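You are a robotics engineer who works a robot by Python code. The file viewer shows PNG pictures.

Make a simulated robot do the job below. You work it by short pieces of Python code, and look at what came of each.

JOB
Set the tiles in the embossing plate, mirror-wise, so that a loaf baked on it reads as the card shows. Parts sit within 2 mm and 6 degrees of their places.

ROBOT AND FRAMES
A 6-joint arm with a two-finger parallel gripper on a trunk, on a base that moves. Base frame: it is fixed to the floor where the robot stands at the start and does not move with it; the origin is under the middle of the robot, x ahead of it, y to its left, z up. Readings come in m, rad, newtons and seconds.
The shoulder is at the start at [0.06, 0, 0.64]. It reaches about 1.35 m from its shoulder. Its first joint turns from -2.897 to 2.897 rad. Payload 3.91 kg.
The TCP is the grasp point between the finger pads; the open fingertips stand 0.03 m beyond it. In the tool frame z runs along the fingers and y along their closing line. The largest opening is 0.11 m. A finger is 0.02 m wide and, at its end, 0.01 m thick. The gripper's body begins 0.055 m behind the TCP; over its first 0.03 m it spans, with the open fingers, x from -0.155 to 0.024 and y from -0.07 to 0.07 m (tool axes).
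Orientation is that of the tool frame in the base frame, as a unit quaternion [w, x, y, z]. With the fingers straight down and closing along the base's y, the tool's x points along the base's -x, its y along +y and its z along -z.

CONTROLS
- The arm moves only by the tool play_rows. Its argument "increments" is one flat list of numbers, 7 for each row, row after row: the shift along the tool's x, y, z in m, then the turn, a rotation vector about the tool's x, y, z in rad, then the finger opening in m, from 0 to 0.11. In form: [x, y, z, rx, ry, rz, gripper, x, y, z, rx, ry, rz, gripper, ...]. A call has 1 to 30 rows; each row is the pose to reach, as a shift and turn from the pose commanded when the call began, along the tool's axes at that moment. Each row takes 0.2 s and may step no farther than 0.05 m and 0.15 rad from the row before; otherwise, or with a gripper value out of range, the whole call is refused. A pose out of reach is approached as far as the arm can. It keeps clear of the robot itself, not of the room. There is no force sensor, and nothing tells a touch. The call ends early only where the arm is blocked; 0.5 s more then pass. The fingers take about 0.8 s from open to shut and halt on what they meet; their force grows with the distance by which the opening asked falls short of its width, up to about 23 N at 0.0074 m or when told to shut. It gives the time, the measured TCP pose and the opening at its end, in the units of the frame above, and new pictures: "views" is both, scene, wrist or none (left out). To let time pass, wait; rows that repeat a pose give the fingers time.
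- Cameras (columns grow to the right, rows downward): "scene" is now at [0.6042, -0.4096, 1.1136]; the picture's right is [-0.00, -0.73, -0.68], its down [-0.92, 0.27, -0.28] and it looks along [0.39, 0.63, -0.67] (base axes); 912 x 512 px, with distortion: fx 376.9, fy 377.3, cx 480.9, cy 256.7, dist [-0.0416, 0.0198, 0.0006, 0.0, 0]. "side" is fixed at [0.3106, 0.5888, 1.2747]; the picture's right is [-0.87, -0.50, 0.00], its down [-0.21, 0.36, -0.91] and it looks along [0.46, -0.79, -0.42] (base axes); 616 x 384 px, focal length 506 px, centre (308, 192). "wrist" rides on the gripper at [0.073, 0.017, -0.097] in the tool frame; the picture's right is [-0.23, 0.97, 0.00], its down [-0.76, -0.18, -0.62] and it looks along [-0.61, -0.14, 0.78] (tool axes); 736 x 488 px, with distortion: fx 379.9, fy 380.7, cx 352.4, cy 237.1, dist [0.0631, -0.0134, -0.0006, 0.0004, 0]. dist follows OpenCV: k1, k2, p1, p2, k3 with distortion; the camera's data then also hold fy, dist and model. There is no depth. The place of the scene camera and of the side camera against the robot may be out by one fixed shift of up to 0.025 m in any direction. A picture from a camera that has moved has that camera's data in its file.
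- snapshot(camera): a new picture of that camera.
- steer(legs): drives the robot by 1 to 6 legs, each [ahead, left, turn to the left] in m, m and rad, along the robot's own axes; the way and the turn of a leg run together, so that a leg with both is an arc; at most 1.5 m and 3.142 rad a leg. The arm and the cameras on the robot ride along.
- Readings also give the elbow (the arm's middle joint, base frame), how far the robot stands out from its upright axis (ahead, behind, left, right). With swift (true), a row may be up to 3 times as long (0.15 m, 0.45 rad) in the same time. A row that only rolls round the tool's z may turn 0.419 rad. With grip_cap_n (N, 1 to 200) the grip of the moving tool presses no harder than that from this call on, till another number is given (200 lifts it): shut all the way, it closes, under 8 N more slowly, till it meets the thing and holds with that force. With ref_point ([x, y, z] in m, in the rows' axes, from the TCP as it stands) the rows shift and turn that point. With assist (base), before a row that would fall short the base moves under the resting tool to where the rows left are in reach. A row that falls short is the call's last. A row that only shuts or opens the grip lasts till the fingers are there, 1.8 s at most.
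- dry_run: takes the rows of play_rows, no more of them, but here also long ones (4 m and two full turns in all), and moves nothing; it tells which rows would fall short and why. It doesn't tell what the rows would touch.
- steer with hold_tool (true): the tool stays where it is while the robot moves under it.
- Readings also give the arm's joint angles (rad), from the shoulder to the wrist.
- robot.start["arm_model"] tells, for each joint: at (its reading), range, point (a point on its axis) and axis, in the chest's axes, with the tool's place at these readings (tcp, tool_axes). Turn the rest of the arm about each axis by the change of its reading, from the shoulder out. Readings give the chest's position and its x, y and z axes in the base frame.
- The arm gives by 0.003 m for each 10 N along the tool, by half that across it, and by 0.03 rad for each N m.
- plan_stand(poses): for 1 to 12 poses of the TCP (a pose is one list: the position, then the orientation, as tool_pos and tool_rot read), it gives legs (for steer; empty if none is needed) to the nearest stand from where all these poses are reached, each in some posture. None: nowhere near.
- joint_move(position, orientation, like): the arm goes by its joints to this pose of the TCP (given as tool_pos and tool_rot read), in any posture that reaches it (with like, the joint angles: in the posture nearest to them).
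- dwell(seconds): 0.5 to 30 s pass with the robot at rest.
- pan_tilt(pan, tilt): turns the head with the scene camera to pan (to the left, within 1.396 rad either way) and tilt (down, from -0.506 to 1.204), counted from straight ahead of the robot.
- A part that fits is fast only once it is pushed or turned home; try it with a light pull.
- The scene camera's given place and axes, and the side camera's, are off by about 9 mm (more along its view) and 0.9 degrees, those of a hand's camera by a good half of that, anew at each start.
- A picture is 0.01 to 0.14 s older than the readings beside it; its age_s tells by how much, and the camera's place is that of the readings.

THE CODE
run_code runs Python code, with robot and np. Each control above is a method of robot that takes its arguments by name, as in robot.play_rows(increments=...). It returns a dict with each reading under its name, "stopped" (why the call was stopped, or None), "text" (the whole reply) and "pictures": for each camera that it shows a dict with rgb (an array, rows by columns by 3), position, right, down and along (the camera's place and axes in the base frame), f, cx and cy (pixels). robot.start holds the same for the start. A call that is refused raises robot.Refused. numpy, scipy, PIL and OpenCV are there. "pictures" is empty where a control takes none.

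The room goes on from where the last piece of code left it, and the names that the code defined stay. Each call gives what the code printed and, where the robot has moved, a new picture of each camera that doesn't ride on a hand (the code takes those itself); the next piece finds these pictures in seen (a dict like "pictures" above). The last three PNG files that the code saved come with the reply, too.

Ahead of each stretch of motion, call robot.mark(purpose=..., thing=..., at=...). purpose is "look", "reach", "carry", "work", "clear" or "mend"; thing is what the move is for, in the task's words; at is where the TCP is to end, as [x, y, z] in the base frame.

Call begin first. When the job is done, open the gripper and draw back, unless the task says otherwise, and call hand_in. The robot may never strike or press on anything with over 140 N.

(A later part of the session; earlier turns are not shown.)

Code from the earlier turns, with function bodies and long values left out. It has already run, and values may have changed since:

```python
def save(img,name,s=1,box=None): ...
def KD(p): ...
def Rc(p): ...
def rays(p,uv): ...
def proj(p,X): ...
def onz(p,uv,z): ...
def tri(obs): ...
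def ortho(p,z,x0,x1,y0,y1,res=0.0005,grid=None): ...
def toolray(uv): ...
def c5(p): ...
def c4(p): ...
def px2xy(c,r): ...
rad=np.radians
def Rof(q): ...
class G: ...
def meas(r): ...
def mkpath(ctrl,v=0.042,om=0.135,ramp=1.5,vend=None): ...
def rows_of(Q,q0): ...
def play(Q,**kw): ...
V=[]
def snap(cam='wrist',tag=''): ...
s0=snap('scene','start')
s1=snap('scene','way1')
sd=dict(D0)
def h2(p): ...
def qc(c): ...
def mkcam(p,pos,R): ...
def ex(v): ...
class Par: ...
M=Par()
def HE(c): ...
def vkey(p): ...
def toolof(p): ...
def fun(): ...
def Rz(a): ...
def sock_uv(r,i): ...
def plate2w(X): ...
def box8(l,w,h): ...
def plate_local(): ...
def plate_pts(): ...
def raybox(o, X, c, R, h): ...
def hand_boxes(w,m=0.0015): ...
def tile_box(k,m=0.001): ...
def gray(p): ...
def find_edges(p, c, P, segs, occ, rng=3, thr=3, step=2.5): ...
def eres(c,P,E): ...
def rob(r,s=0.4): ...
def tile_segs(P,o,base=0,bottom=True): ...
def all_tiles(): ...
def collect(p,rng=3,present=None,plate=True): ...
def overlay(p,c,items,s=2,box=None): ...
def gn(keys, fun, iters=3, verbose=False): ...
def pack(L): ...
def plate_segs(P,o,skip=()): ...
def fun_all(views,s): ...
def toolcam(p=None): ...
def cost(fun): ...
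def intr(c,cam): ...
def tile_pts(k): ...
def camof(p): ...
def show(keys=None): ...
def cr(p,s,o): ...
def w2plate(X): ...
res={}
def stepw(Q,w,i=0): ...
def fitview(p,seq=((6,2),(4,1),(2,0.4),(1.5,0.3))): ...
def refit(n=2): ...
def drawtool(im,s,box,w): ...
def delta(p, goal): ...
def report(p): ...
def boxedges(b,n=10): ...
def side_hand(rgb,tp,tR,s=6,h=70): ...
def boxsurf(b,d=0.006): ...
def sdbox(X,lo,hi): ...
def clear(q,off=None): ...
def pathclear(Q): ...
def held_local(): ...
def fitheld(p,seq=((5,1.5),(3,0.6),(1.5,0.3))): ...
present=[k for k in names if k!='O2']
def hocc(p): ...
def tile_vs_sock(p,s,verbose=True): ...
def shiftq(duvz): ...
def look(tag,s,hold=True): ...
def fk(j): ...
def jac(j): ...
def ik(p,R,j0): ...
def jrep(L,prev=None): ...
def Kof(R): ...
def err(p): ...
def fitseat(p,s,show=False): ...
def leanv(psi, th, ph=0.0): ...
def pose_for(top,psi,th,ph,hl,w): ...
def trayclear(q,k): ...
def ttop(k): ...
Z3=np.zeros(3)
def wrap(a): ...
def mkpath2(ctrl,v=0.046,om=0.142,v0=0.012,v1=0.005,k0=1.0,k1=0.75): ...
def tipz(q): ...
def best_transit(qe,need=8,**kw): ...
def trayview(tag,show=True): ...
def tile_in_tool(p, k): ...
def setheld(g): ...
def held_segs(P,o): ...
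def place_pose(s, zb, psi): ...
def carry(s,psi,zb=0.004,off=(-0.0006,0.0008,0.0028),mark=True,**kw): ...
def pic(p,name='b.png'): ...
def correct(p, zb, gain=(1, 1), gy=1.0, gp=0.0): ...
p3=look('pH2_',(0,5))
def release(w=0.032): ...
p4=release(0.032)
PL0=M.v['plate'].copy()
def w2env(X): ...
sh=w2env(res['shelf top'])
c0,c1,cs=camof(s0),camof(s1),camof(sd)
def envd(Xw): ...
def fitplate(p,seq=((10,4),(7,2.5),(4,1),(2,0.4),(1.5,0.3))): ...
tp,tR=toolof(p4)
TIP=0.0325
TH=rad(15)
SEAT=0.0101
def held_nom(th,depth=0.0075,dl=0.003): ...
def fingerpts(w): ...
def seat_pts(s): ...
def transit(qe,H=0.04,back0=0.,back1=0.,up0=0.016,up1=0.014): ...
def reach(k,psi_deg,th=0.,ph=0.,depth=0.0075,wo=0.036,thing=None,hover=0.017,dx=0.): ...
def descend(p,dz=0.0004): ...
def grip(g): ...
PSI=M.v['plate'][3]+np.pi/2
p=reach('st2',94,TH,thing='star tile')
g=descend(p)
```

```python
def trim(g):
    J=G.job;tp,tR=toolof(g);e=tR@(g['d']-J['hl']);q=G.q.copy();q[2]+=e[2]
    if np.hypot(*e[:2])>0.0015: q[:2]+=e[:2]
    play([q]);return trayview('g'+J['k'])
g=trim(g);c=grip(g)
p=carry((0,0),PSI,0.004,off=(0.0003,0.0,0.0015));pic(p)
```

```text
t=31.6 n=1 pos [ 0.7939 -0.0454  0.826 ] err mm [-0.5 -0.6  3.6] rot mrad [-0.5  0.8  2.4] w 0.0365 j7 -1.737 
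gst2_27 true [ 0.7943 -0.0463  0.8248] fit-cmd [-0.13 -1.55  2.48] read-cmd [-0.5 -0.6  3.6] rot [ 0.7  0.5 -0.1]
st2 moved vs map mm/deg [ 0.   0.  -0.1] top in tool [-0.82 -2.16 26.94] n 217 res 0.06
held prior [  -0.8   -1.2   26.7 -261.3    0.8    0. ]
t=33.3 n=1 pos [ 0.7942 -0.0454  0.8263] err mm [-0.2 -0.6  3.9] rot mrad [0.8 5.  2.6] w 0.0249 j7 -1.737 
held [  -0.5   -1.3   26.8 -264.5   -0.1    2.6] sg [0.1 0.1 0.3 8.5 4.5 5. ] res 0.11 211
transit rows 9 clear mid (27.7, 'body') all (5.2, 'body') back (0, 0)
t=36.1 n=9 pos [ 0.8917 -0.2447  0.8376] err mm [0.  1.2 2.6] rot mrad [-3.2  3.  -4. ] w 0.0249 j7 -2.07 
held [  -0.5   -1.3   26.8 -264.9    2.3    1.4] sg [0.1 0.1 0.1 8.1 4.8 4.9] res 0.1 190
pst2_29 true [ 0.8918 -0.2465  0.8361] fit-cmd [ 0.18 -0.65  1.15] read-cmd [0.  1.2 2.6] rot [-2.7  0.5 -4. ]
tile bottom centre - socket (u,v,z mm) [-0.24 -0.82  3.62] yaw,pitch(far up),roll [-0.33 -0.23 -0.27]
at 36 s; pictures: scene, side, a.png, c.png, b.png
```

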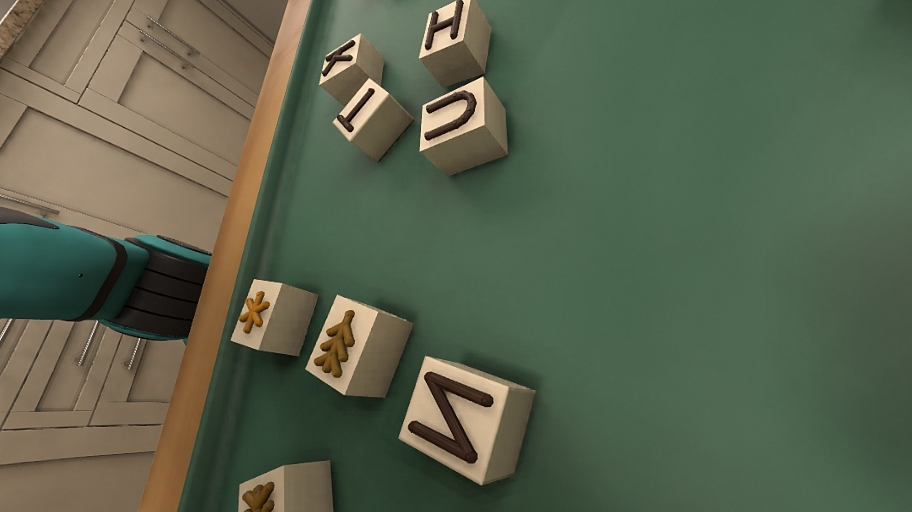

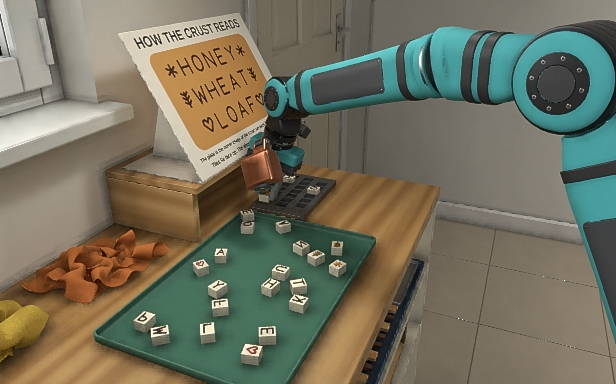

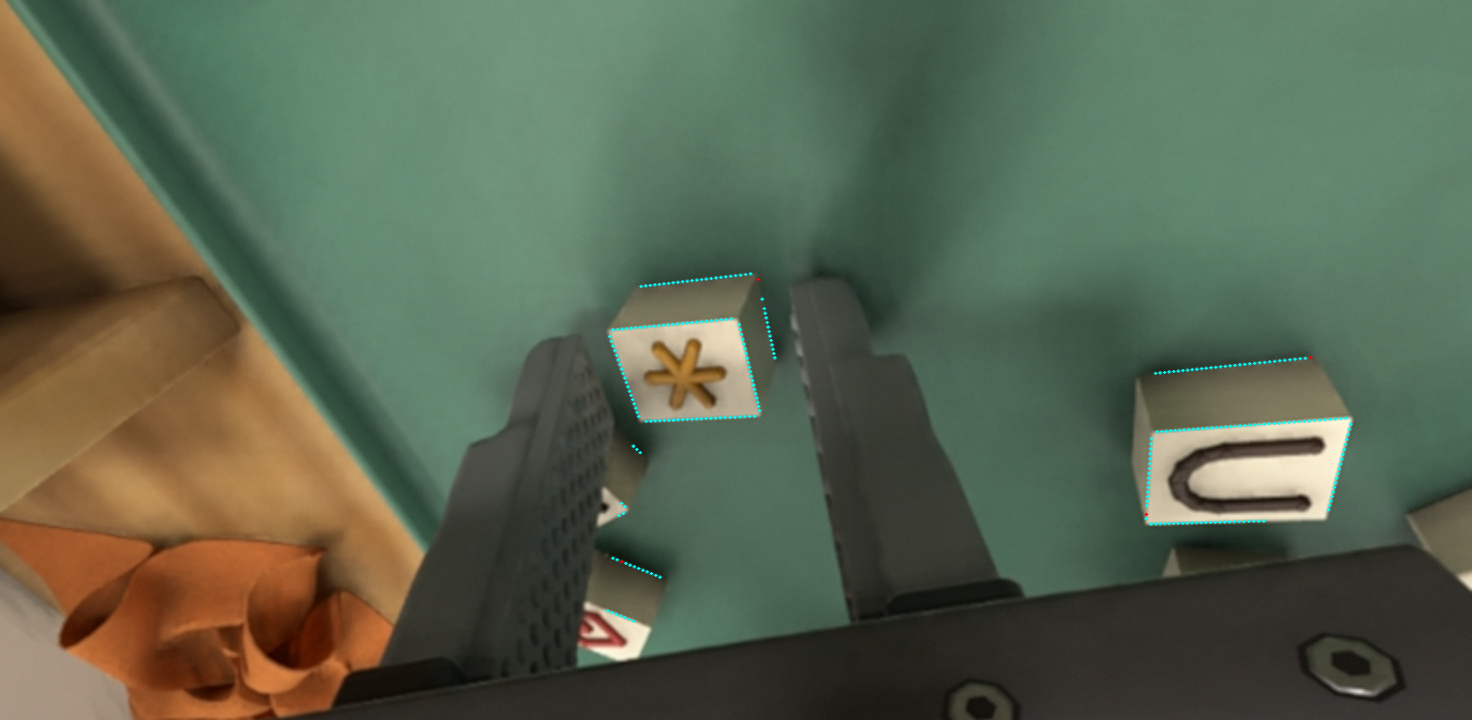

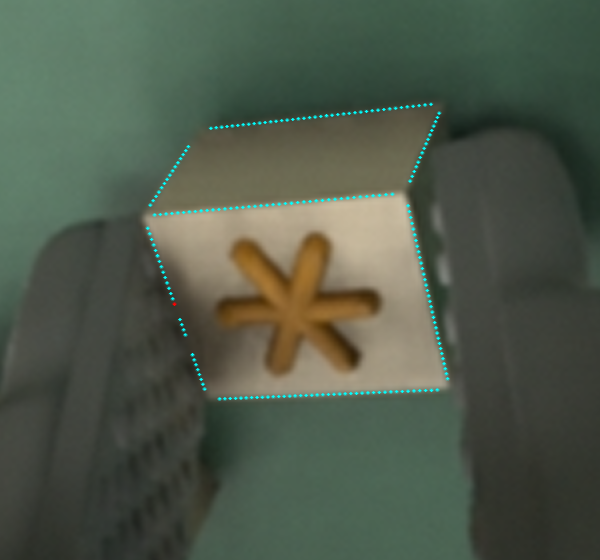

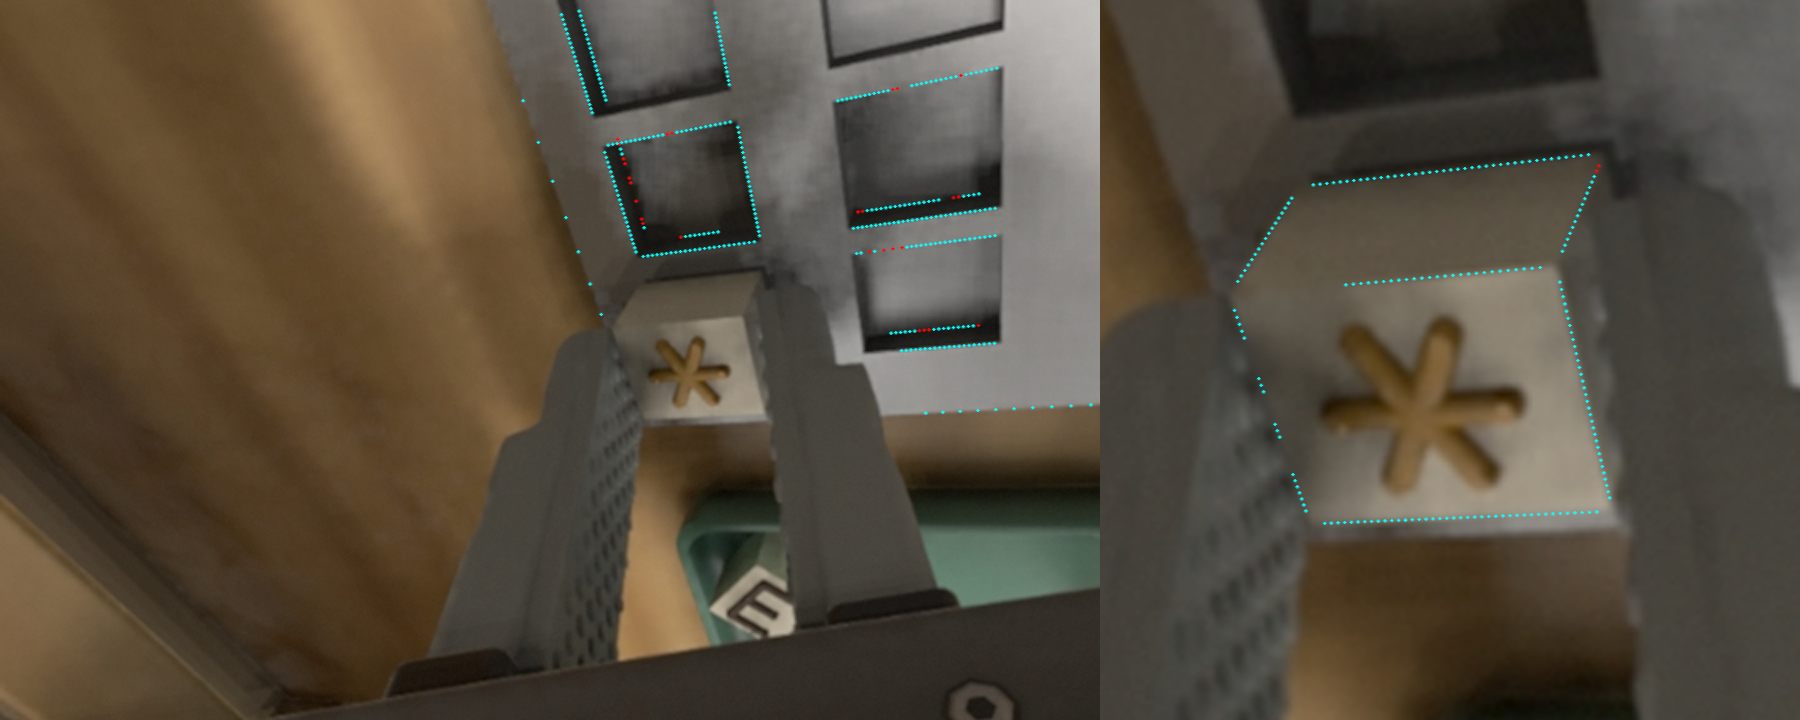

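```python
def look(tag,s,hold=True):
    p=snap('wrist',tag+str(len(V)));p['tiles']=[];p['placed']=tuple(G.placed)
    if hold: fitheld(p,((2,0.6),(1.5,0.3)))
    fitview(p,((8,3),(5,1.5),(3,0.8),(2,0.4),(1.5,0.3)));report(p)
    r=abs(eres(camof(p),plate_pts(),p['Ep']));p['res']=np.median(r);print('   plate edges',len(r),'median',p['res'].round(2),'good',(r<0.5).mean().round(2))
    assert p['res']<0.25
    if hold: p['B'],p['ang']=tile_vs_sock(p,s)
    return p
def lowtip(p,w=None):
    tp,tR=toolof(p);return w2plate(tp+fingerpts(p['w'] if w is None else w)@tR.T)[:,2].min()
def insert(p,tol=0.00035,wrel=0.0315):
    J=G.job;s=J['s'];k=J['k']
    for it in range(3):
        bc=p['B'][4:].mean(0)
        if max(abs(bc[:2]))<tol and abs(p['ang'][0])<0.7 and (it>0 or bc[2]<0.0045): break
        play([correct(p,min(bc[2],0.0017),gy=0.6)]);p=look('p'+k+'_',s)
    bc=p['B'][4:].mean(0);assert max(abs(bc[:2]))<0.0005
    zb=max(-0.0052,bc[2]-lowtip(p,wrel)+0.0008);print('insert to',round(zb*1e3,1))
    play(mkpath2([G.q,correct(p,zb,gain=(0.6,0.6),gy=0.2)],v0=0.003,v1=0.003));p=look('i'+k+'_',s)
    print('fingertip over plate',round(lowtip(p)*1e3,2));pic(p,'a.png')
    assert p['B'][4:,2].max()<-0.0010,'not in'
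    return p
p=look('pst2_',(0,0));i_=insert(p);r_=release(0.0315)
```

```text
held [  -0.5   -1.3   26.8 -265.7    1.8    1. ] sg [0.1 0.1 0.1 8.1 4.9 5. ] res 0.09 190
pst2_30 true [ 0.8919 -0.2465  0.8361] fit-cmd [ 0.2  -0.64  1.13] read-cmd [0.  1.2 2.6] rot [-3.3  0.7 -4.2]
   plate edges 669 median 0.14 good 0.91
tile bottom centre - socket (u,v,z mm) [-0.24 -0.83  3.6 ] yaw,pitch(far up),roll [-0.31 -0.29 -0.27]
t=36.7 n=1 pos [ 0.8932 -0.2429  0.8357] err mm [1.4 2.1 2.6] rot mrad [0.2 1.7 0.4] w 0.0249 j7 -2.077 
held [  -0.5   -1.3   26.8 -264.2    0.4    2.3] sg [0.1 0.1 0.1 8.1 4.6 5. ] res 0.08 199
pst2_31 true [ 0.8925 -0.2442  0.8354] fit-cmd [0.67 0.8  2.33] read-cmd [1.4 2.1 2.6] rot [-2.   1.   1.5]
   plate edges 687 median 0.14 good 0.89
tile bottom centre - socket (u,v,z mm) [0.67 1.51 2.93] yaw,pitch(far up),roll [ 0.14 -0.21 -0.11]
t=37.3 n=1 pos [ 0.8908 -0.2451  0.8335] err mm [-0.5  1.5  1.7] rot mrad [0.2 1.7 1.9] w 0.0249 j7 -2.082 
held [  -0.6   -1.3   26.8 -264.1   -1.7    2.8] sg [0.1 0.1 0.1 8.5 4.9 5.1] res 0.12 185
pst2_32 true [ 0.8912 -0.2464  0.8332] fit-cmd [-0.11  0.22  1.36] read-cmd [-0.5  1.5  1.7] rot [-1.8  1.   2.7]
   plate edges 688 median 0.12 good 0.94
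tile bottom centre - socket (u,v,z mm) [-0.82 -0.41  0.67] yaw,pitch(far up),roll [ 0.11 -0.2   0.02]
t=37.5 n=1 pos [ 0.8908 -0.245   0.8337] err mm [-1.3  1.1  1.9] rot mrad [0.2 1.7 3. ] w 0.0249 j7 -2.08 
held [  -0.6   -1.3   26.8 -263.3   -2.7    2.7] sg [0.1 0.1 0.1 8.2 4.9 4.9] res 0.13 190
pst2_33 true [ 0.8911 -0.2464  0.8333] fit-cmd [-0.94 -0.27  1.45] read-cmd [-1.3  1.1  1.9] rot [-2.7  0.9  3.4]
   plate edges 689 median 0.13 good 0.95
tile bottom centre - socket (u,v,z mm) [-0.87 -0.38  0.75] yaw,pitch(far up),roll [ 0.1  -0.15  0.03]
Traceback (most recent call last):
  File "code46", line 24, in <module>
    p=look('pst2_',(0,0));i_=insert(p);r_=release(0.0315)
                             ~~~~~~^^^
  File "code46", line 18, in insert
    bc=p['B'][4:].mean(0);assert max(abs(bc[:2]))<0.0005
                                 ^^^^^^^^^^^^^^^^^^^^^^^
AssertionError
at 38 s; pictures: scene, side
```

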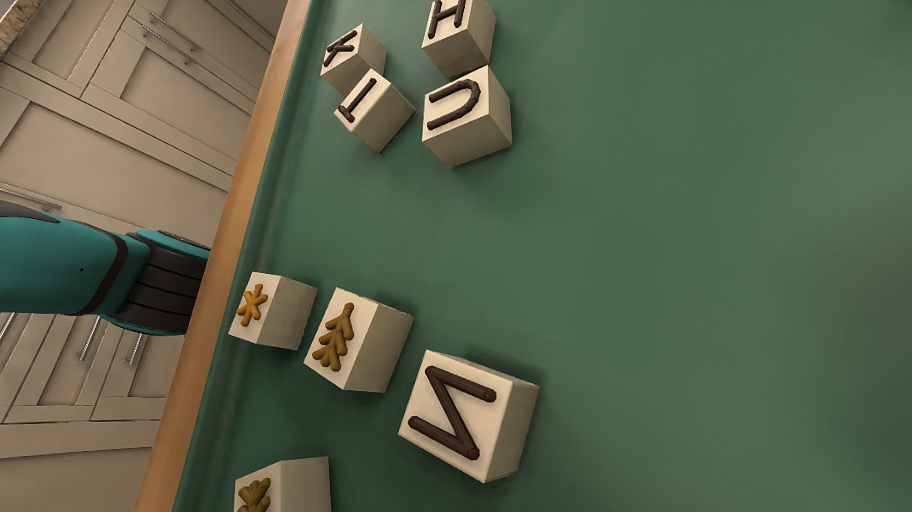

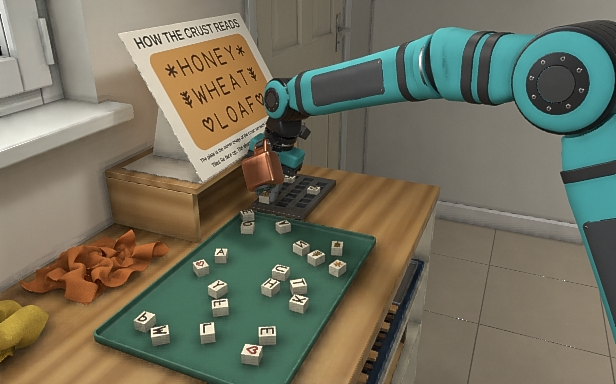

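```python
def wait(s=0.5):
    r=robot.dwell(seconds=s);G.last=r;return r
for _ in range(2):
    wait(0.5);p=look('pst2_',(0,0));print(G.last['clock'])
```

```text
held [  -0.6   -1.3   26.9 -262.8   -1.7    1.4] sg [0.1 0.1 0.1 8.3 4.8 5. ] res 0.13 191
pst2_34 true [ 0.8923 -0.2461  0.8331] fit-cmd [ 0.24 -0.02  1.24] read-cmd [-1.   1.1  1.5] rot [-2.5  1.4  3.6]
   plate edges 676 median 0.14 good 0.94
tile bottom centre - socket (u,v,z mm) [ 0.31 -0.29  0.53] yaw,pitch(far up),roll [ 0.18 -0.15 -0.02]
38.0
held [  -0.6   -1.3   26.8 -263.4   -1.5    2.6] sg [0.1 0.1 0.1 8.8 5.  5.2] res 0.12 181
pst2_35 true [ 0.8923 -0.2461  0.8331] fit-cmd [ 0.25 -0.04  1.25] read-cmd [-1.   1.1  1.5] rot [-2.4  1.1  3.4]
   plate edges 682 median 0.14 good 0.94
tile bottom centre - socket (u,v,z mm) [ 0.31 -0.31  0.56] yaw,pitch(far up),roll [ 0.09 -0.17 -0.02]
38.5
at 39 s; pictures: scene, side
```

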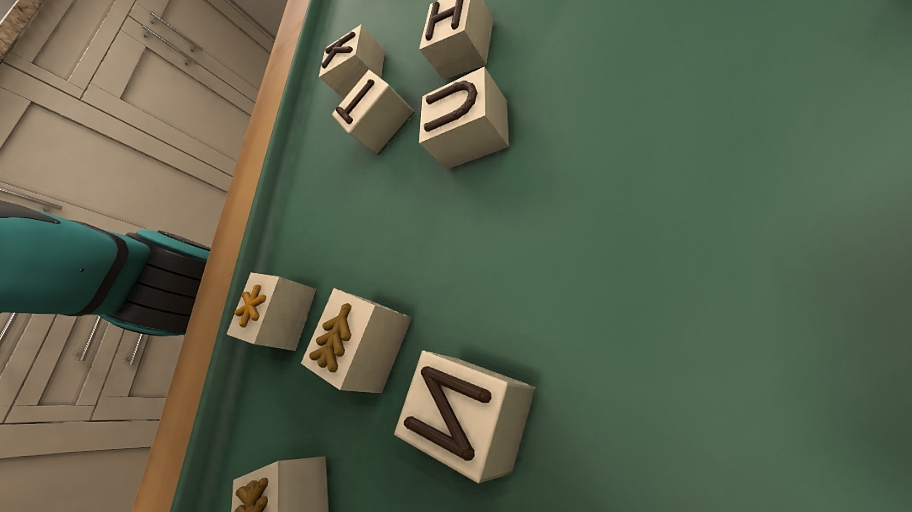

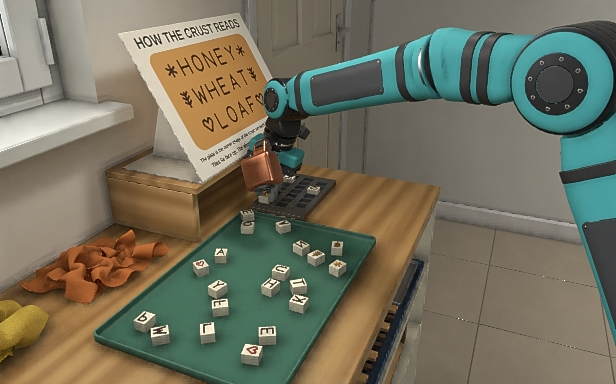

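```python
def push_in(p,wrel=0.0315,gain=(0.7,0.7)):
    J=G.job;s=J['s'];k=J['k'];bc=p['B'][4:].mean(0)
    zb=max(-0.0052,bc[2]-lowtip(p,wrel)+0.0008);print('insert to',round(zb*1e3,1))
    play(mkpath2([G.q,correct(p,zb,gain=gain,gy=0.2)],v0=0.003,v1=0.003));p=look('i'+k+'_',s)
    print('fingertip over plate',round(lowtip(p)*1e3,2));pic(p,'a.png')
    assert p['B'][4:,2].max()<-0.0010,'not in'
    return p
i_=push_in(p);r_=release(0.0315)
```

```text
insert to -2.6
t=39.1 n=1 pos [ 0.8915 -0.2451  0.8308] err mm [-0.3  0.8  2.1] rot mrad [0.2 1.7 3.3] w 0.0249 j7 -2.08 
held [  -0.5   -1.3   26.8 -263.1    2.7   -0.2] sg [0.1 0.1 0.1 9.  6.  6. ] res 0.11 144
ist2_36 true [ 0.8922 -0.2461  0.8303] fit-cmd [ 0.32 -0.21  1.57] read-cmd [-0.3  0.8  2.1] rot [-2.6  1.3  3.9]
   plate edges 688 median 0.15 good 0.89
tile bottom centre - socket (u,v,z mm) [ 0.12 -0.4  -2.27] yaw,pitch(far up),roll [ 0.23 -0.17 -0.29]
fingertip over plate 1.97
t=39.6 n=1 pos [ 0.89   -0.2466  0.8311] err mm [-1.8 -0.7  2.4] rot mrad [-1.9  4.5 -4.1] w 0.032 j7 -2.072 
rst2_37 true [ 0.8921 -0.247   0.8295] fit-cmd [ 0.25 -1.13  0.85] read-cmd [-1.8 -0.7  2.4] rot [-2.5  3.2 -5.1]
   plate edges 683 median 0.14 good 0.95
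seat (0, 0) uvz mm [ 0.27 -0.09 -0.35] deg [-0.1 -0.3 -0.3] sg [0.3 0.4 0.7] 142
at 40 s; pictures: scene, side, a.png, b.png
```

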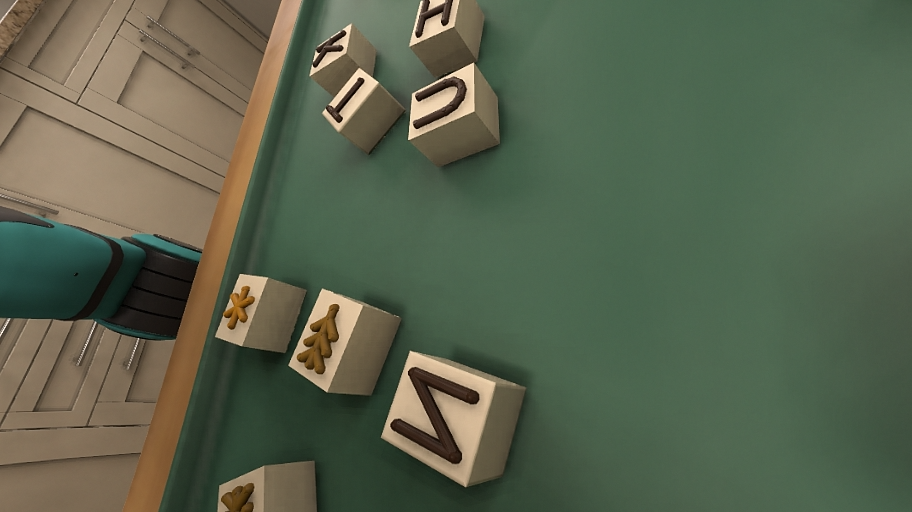

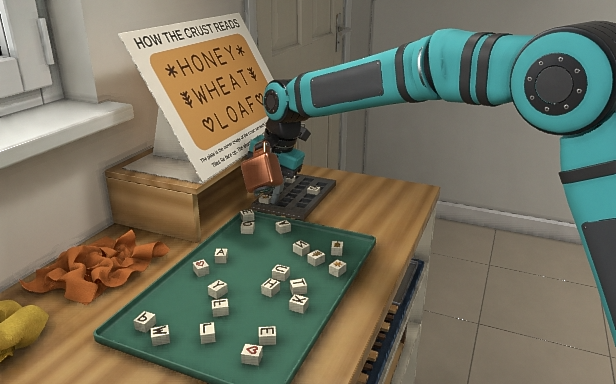

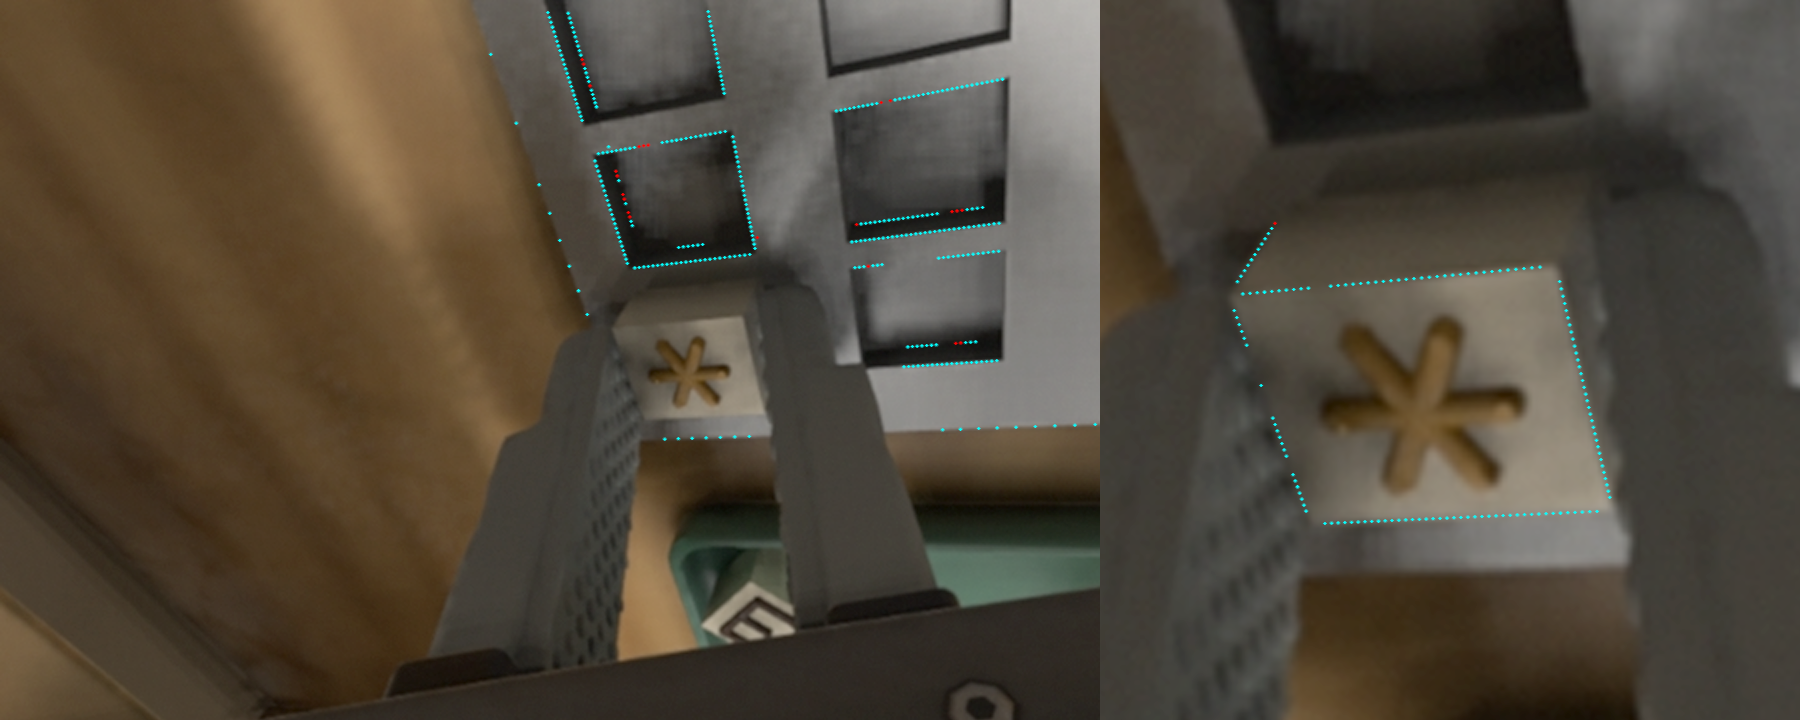

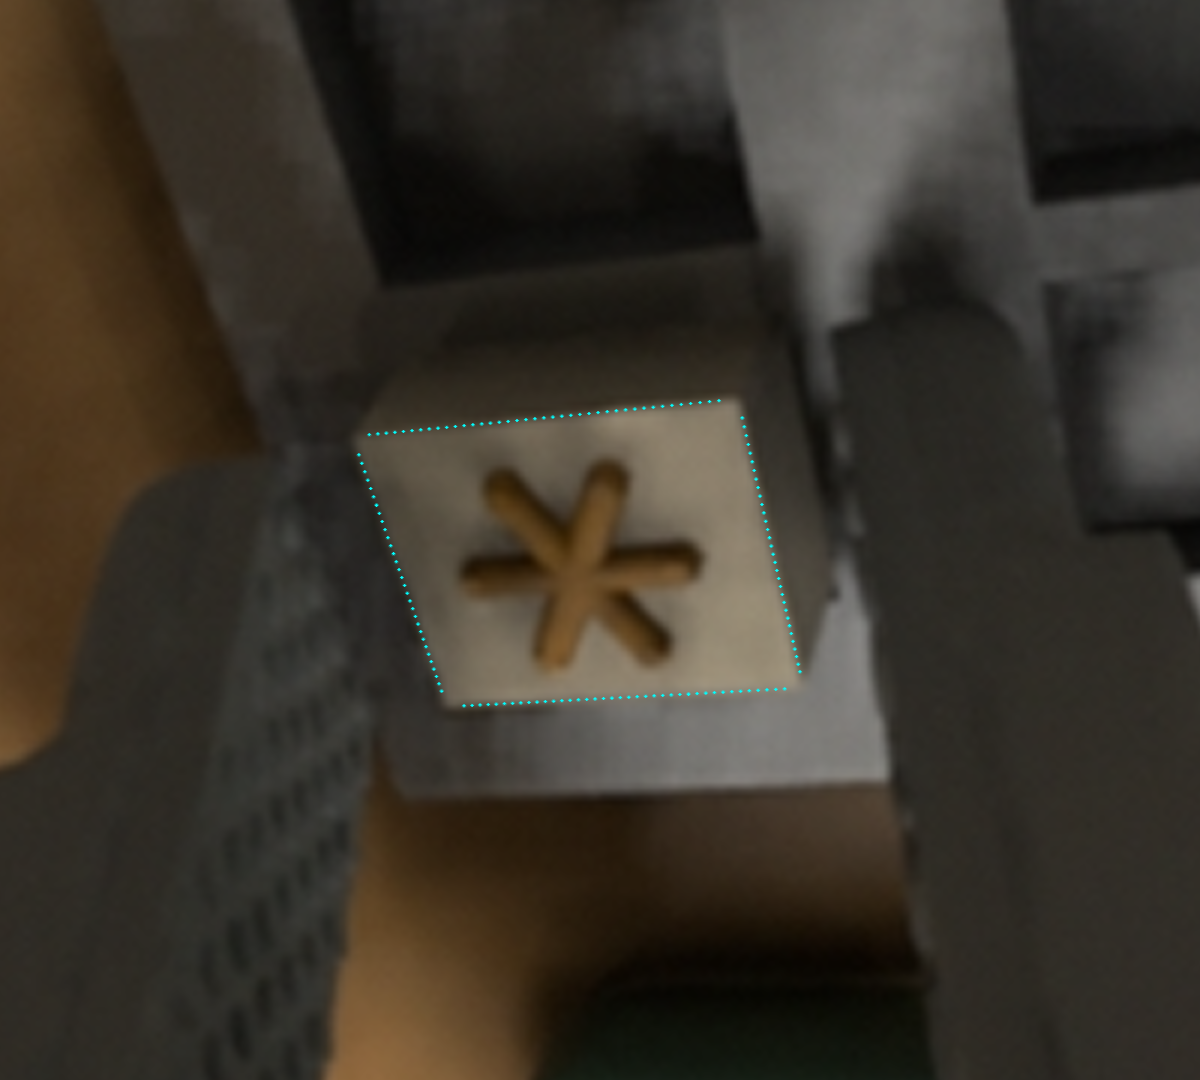

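```python
def descend(p):
    J=G.job;tp,tR=toolof(p);t=p['t'];psi=t[2]+np.pi/2;psi+=np.pi*np.round((J['psi']-psi)/np.pi)
    qg=pose_for(np.r_[t[:2],M.v['zt'][0]],psi,J['th'],J['ph'],J['hl'],G.q[6])
    off=tp-p['q'][:3];off[2]=0.3*off[2]+0.7*0.0022
    q=qg.copy();q[:3]-=off
    fr=trayclear(qg,J['k']);print('finger room',fr,'shelf',clear(qg,Z3));assert fr[0]>1.2 and clear(qg,Z3)[0]>2
    play(mkpath2([G.q,q],v0=0.008,v1=0.004))
    g=trayview('g'+J['k']);print('want',(J['hl']*1e3).round(2));return g
def pick(k,psi,th=0.,ph=0.,thing=None,**kw):
    p=reach(k,psi,th,ph,thing=thing,**kw);g=descend(p)
    tp,tR=toolof(g);e=tR@(g['d']-G.job['hl'])
    if abs(e[2])>(0.0011 if th or ph else 0.0019) or np.hypot(*e[:2])>0.0024: g=trim(g)
    return grip(g)
c=pick('Y',-7,TH,thing='tile Y')
p=carry((0,1),PSI,0.0035,off=(0.0003,-0.0002,0.0013))
wait(0.5);p=look('pY_',(0,1));pic(p)
```

```text
transit rows 17 clear mid (24.4, 'body') all (9.9, 'body') back (0, 0)
t=44.3 n=17 pos [0.7788 0.0735 0.8412] err mm [-0.4 -1.5  2.1] rot mrad [-1.5  1.5  1.4] w 0.0358 j7 0.386 
hY_38 true [0.7786 0.0743 0.8408] fit-cmd [-0.6  -0.75  1.72] read-cmd [-0.4 -1.5  2.1] rot [0.6 0.1 1.1]
Y moved vs map mm/deg [ 0.  -0.   0.1] top in tool [ 0.66  5.03 41.51] n 151 res 0.08
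finger room (13.4, 'F') shelf (103.6, 'scam')
t=45.2 n=3 pos [0.7796 0.0762 0.8237] err mm [ 0.8 -1.1  1.2] rot mrad [-1.5  1.5 -0.1] w 0.0358 j7 0.398 
gY_39 true [0.7788 0.0775 0.8235] fit-cmd [-0.06  0.23  0.95] read-cmd [ 0.8 -1.1  1.2] rot [-0.   0.7 -0.3]
Y moved vs map mm/deg [ 0. -0. -0.] top in tool [ 0.4  -2.51 25.6 ] n 213 res 0.1
want [ 0.   -1.23 26.39]
t=45.7 n=1 pos [0.7793 0.0778 0.8252] err mm [0.5 0.5 1.6] rot mrad [-1.5  1.5 -0.1] w 0.0358 j7 0.398 
gY_40 true [0.7788 0.0782 0.8252] fit-cmd [0.03 0.96 1.64] read-cmd [0.5 0.5 1.6] rot [ 0.3  0.1 -0.5]
Y moved vs map mm/deg [ 0. -0. -0.] top in tool [ 0.42 -2.78 27.51] n 217 res 0.09
held prior [   0.4   -1.2   27.1 -261.5   -0.1    0. ]
t=46.7 n=1 pos [0.7787 0.0767 0.8266] err mm [-0.1 -0.6  3. ] rot mrad [-1.5  1.5 -0.1] w 0.0246 j7 0.398 
held [  -0.    -1.2   27.3 -272.8   -2.2   -3.1] sg [0.2 0.1 0.3 8.9 4.8 5. ] res 0.12 190
transit rows 17 clear mid (20.7, 'body') all (5.1, 'body') back (0, 0)
t=51.3 n=17 pos [ 0.8947 -0.2699  0.8374] err mm [-0.3  0.   2.2] rot mrad [-3.   0.2 -4. ] w 0.0246 j7 -2.096 
held [  -0.1   -1.2   27.3 -268.9   -1.5   -1.8] sg [0.1 0.1 0.1 8.2 4.6 4.9] res 0.1 191
pY_42 true [ 0.8951 -0.2704  0.8371] fit-cmd [ 0.1  -0.49  1.84] read-cmd [-0.3  0.   2.2] rot [-3.3 -1.3 -5.5]
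   plate edges 856 median 0.14 good 0.91
tile bottom centre - socket (u,v,z mm) [-0.13 -0.4   4.04] yaw,pitch(far up),roll [-0.2  -0.36 -0.12]
held [  -0.1   -1.2   27.3 -269.5   -0.9   -2.5] sg [0.1 0.1 0.1 8.1 4.6 4.9] res 0.09 196
pY_43 true [ 0.8947 -0.2696  0.8374] fit-cmd [-0.29  0.38  2.14] read-cmd [-0.9 -0.1  2.4] rot [-2.8 -0.7 -5.5]
   plate edges 885 median 0.14 good 0.89
tile bottom centre - socket (u,v,z mm) [-0.42  0.54  4.36] yaw,pitch(far up),roll [-0.17 -0.42 -0.13]
at 52 s; pictures: scene, side, a.png, c.png, b.png
```

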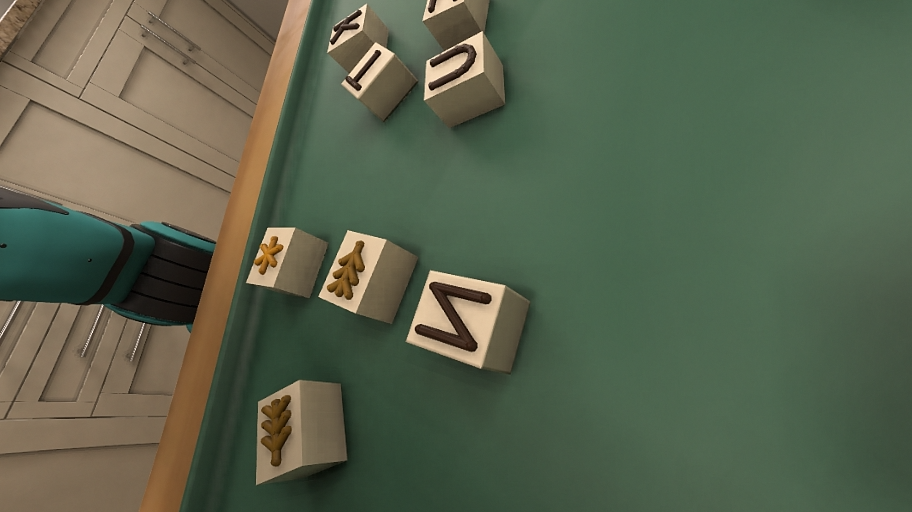

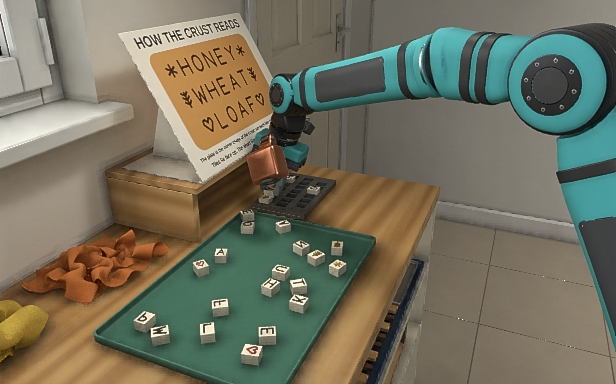

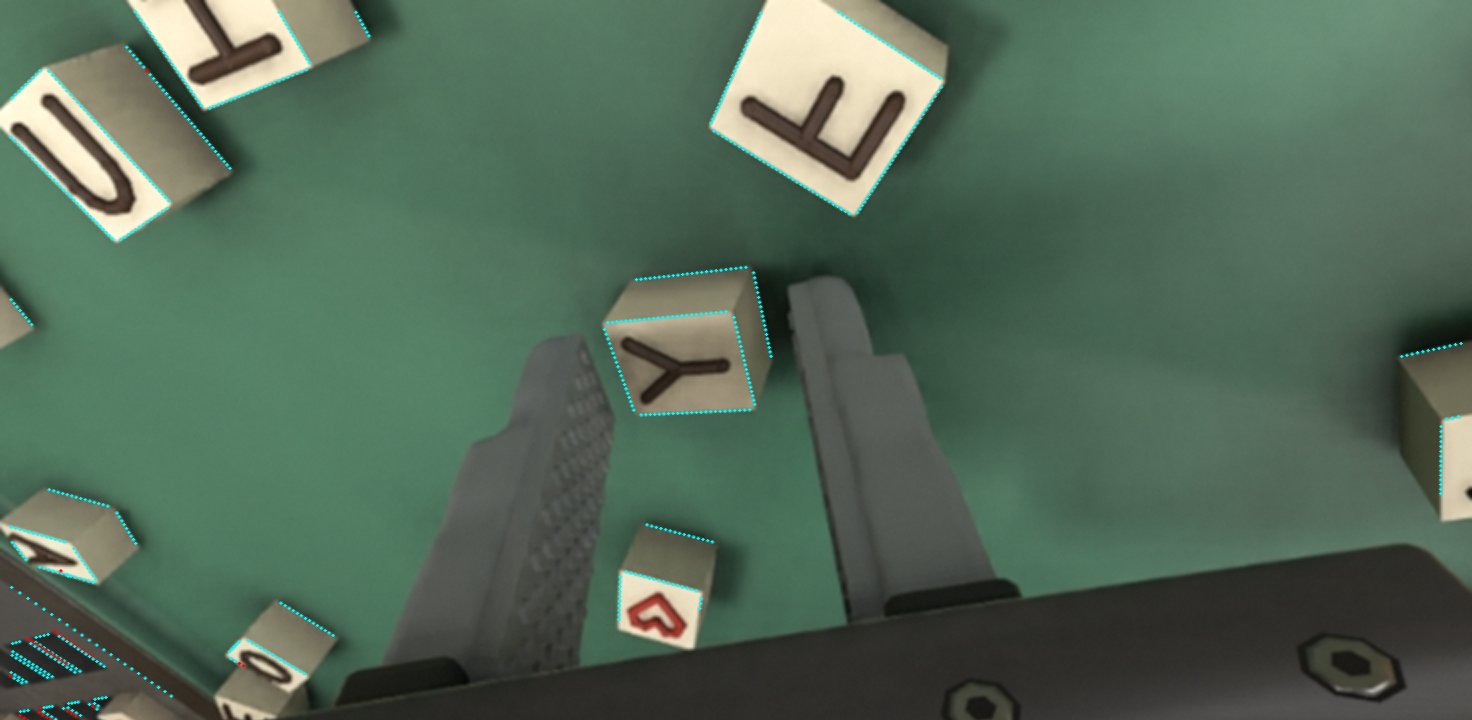

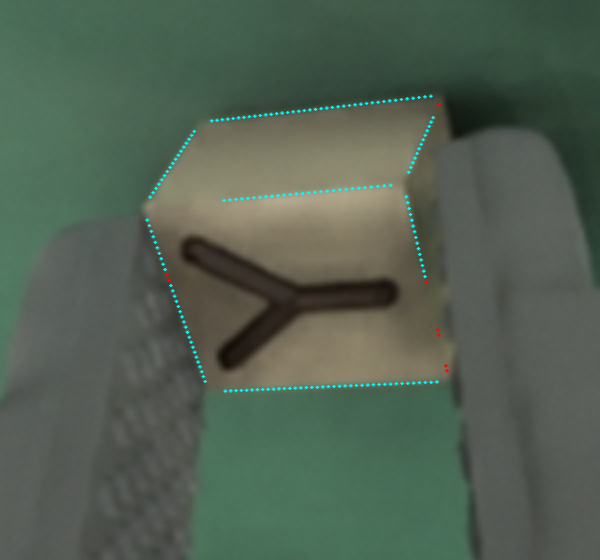

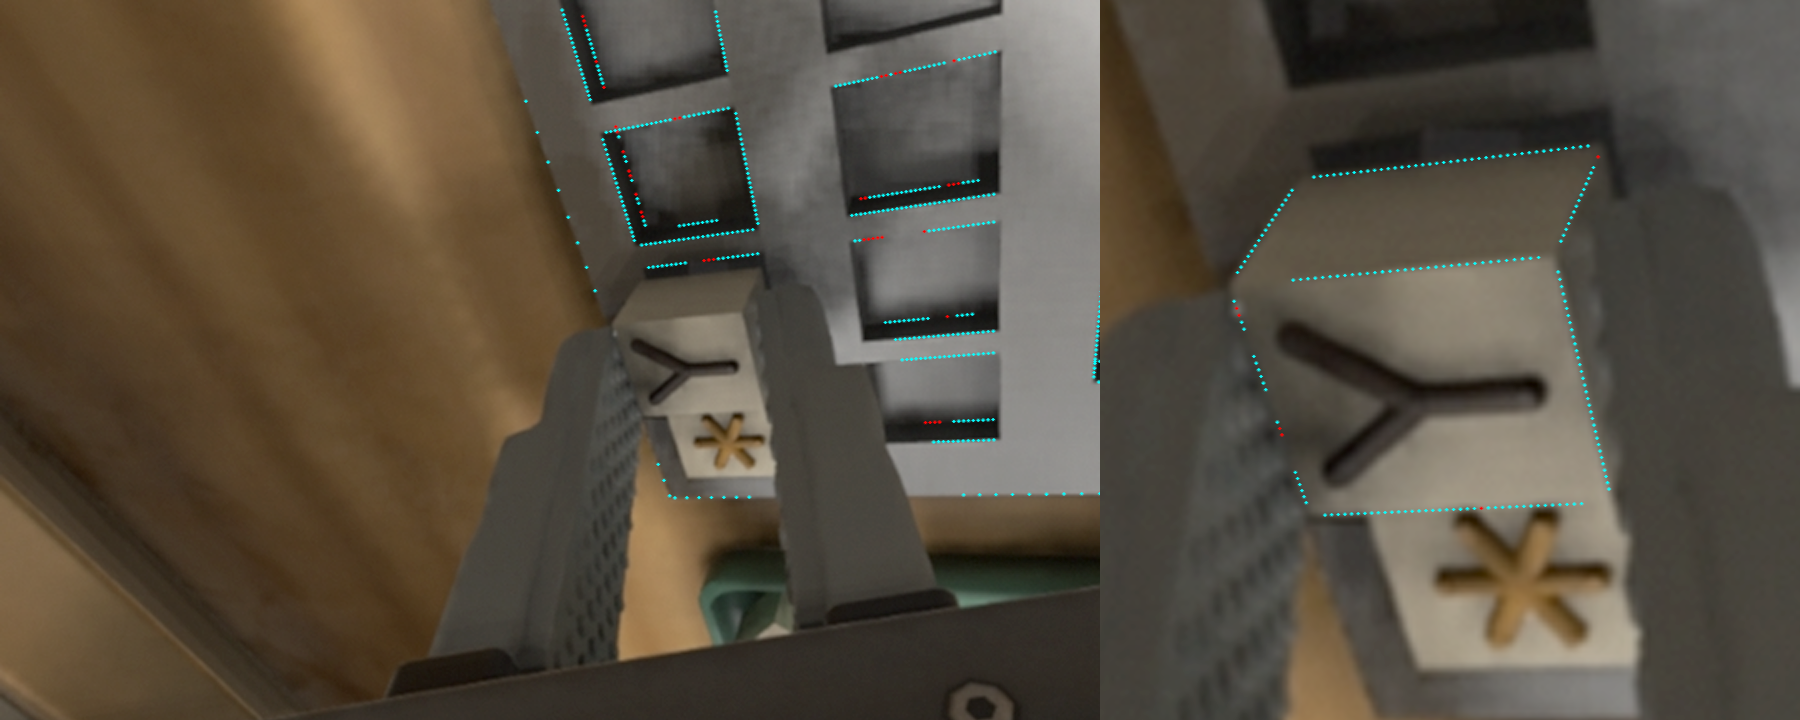

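```python
def offs(p): return toolof(p)[0]-p['q'][:3]
G.hist=[offs(a) for a in V if a['tag'] in ('pst2_30','pst2_31','pst2_32','pst2_34','ist2_36','pY_42','pY_43')]
def bias():
    H=np.array(G.hist[-10:]);w=0.8**np.arange(len(H))[::-1];return w@H/w.sum()
def aim(p,zb,a=0.5,gy=0.4):
    q=correct(p,zb,gy=gy);q[:3]+=a*(offs(p)-bias());return q
def step(q,tag,s,**kw):
    t0=G.last['clock'];Q=mkpath2([G.q,q],v0=0.004,v1=0.003);play(Q)
    if G.last['clock']-t0<0.2*len(Q)+0.25: wait(0.5)
    p=look(tag,s);G.hist.append(offs(p));return p
def insert(p,wrel=0.0315,tol=0.0005):
    J=G.job;s=J['s'];k=J['k']
    for it in range(4):
        bc=p['B'][4:].mean(0)
        if max(abs(bc[:2]))<tol and abs(p['ang'][0])<0.9 and bc[2]<0.003: break
        p=step(aim(p,0.0015,0.5 if it==0 else 0.35),'p'+k+'_',s)
    bc=p['B'][4:].mean(0);assert max(abs(bc[:2]))<tol+0.0001
    zb=max(-0.0052,bc[2]-lowtip(p,wrel)+0.001);print('insert to',round(zb*1e3,1))
    p=step(aim(p,zb,0.3,0.2),'i'+k+'_',s)
    print('fingertip over plate',round(lowtip(p)*1e3,2));pic(p,'a.png');G.p=p
    assert p['B'][4:,2].max()<-0.0010,'not in'
    return p
i_=insert(p);r_=release(0.0315)
```

```text
t=52.4 n=1 pos [ 0.8945 -0.2701  0.8359] err mm [-0.8  0.1  3.3] rot mrad [-2.6 -1.5  3.6] w 0.0246 j7 -2.108 
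held [  -0.1   -1.2   27.4 -270.3   -1.8   -3. ] sg [0.1 0.1 0.1 8.3 4.7 5. ] res 0.08 188
pY_44 true [ 0.8946 -0.2708  0.8356] fit-cmd [-0.69 -0.53  2.98] read-cmd [-0.8  0.1  3.3] rot [-1.8 -0.9  2.1]
   plate edges 871 median 0.13 good 0.9
tile bottom centre - socket (u,v,z mm) [-0.68 -0.5   2.5 ] yaw,pitch(far up),roll [ 0.37 -0.45 -0.03]
t=53.0 n=1 pos [ 0.8967 -0.2696  0.8346] err mm [1.  0.2 2.7] rot mrad [-1.5  1.6 -3.7] w 0.0246 j7 -2.096 
held [  -0.1   -1.2   27.4 -269.6   -4.    -2.6] sg [0.1 0.1 0.1 8.3 4.7 5. ] res 0.1 193
pY_45 true [ 0.8961 -0.2701  0.8343] fit-cmd [ 0.39 -0.32  2.36] read-cmd [1.  0.2 2.7] rot [-1.2  1.4 -4. ]
   plate edges 881 median 0.13 good 0.91
tile bottom centre - socket (u,v,z mm) [ 0.79 -0.02  1.19] yaw,pitch(far up),roll [-0.13 -0.54  0.15]
t=53.6 n=1 pos [ 0.8955 -0.269   0.8364] err mm [0.4 0.9 4.1] rot mrad [-1.3 -1.2 -4.6] w 0.0246 j7 -2.098 
held [  -0.1   -1.2   27.4 -270.8   -2.4   -2.8] sg [0.1 0.1 0.1 8.3 4.7 5. ] res 0.09 187
pY_46 true [ 0.8948 -0.2701  0.835 ] fit-cmd [-0.27 -0.21  2.72] read-cmd [0.4 0.9 4.1] rot [-0.9 -0.2 -5.5]
   plate edges 887 median 0.13 good 0.9
tile bottom centre - socket (u,v,z mm) [-0.48  0.08  1.97] yaw,pitch(far up),roll [-0.16 -0.51  0.06]
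insert to -2.9
t=54.5 n=2 pos [ 0.896  -0.2707  0.8305] err mm [ 0.5 -0.8  2.9] rot mrad [-0.   3.2 -6.5] w 0.0243 j7 -2.098 
held [  -1.6   -1.1   27.3 -126.3   -0.4    0.3] sg [ 0.2  0.1  0.1 20.5  9.   8.9] res 0.18 60
iY_47 true [ 0.8949 -0.271   0.8298] fit-cmd [-0.56 -1.07  2.18] read-cmd [ 0.5 -0.8  2.9] rot [-0.5  2.9 -2. ]
   plate edges 881 median 0.14 good 0.89
tile bottom centre - socket (u,v,z mm) [ 1.54  0.69 -3.19] yaw,pitch(far up),roll [-0.13  7.6   0.02]
fingertip over plate 1.58
t=55.0 n=1 pos [ 0.8964 -0.2711  0.8313] err mm [ 0.9 -1.2  3.7] rot mrad [-1.7  5.9  4.7] w 0.031 j7 -2.107 
rY_48 true [ 0.896  -0.2707  0.8292] fit-cmd [ 0.56 -0.78  1.58] read-cmd [ 0.9 -1.2  3.7] rot [-0.5  5.5  6.8]
   plate edges 852 median 0.14 good 0.92
seat (0, 1) uvz mm [ 0.65  3.4  -3.08] deg [ 4.  -3.8  6. ] sg [0.6 0.9 1.4] 92
at 55 s; pictures: scene, side, a.png, b.png
```

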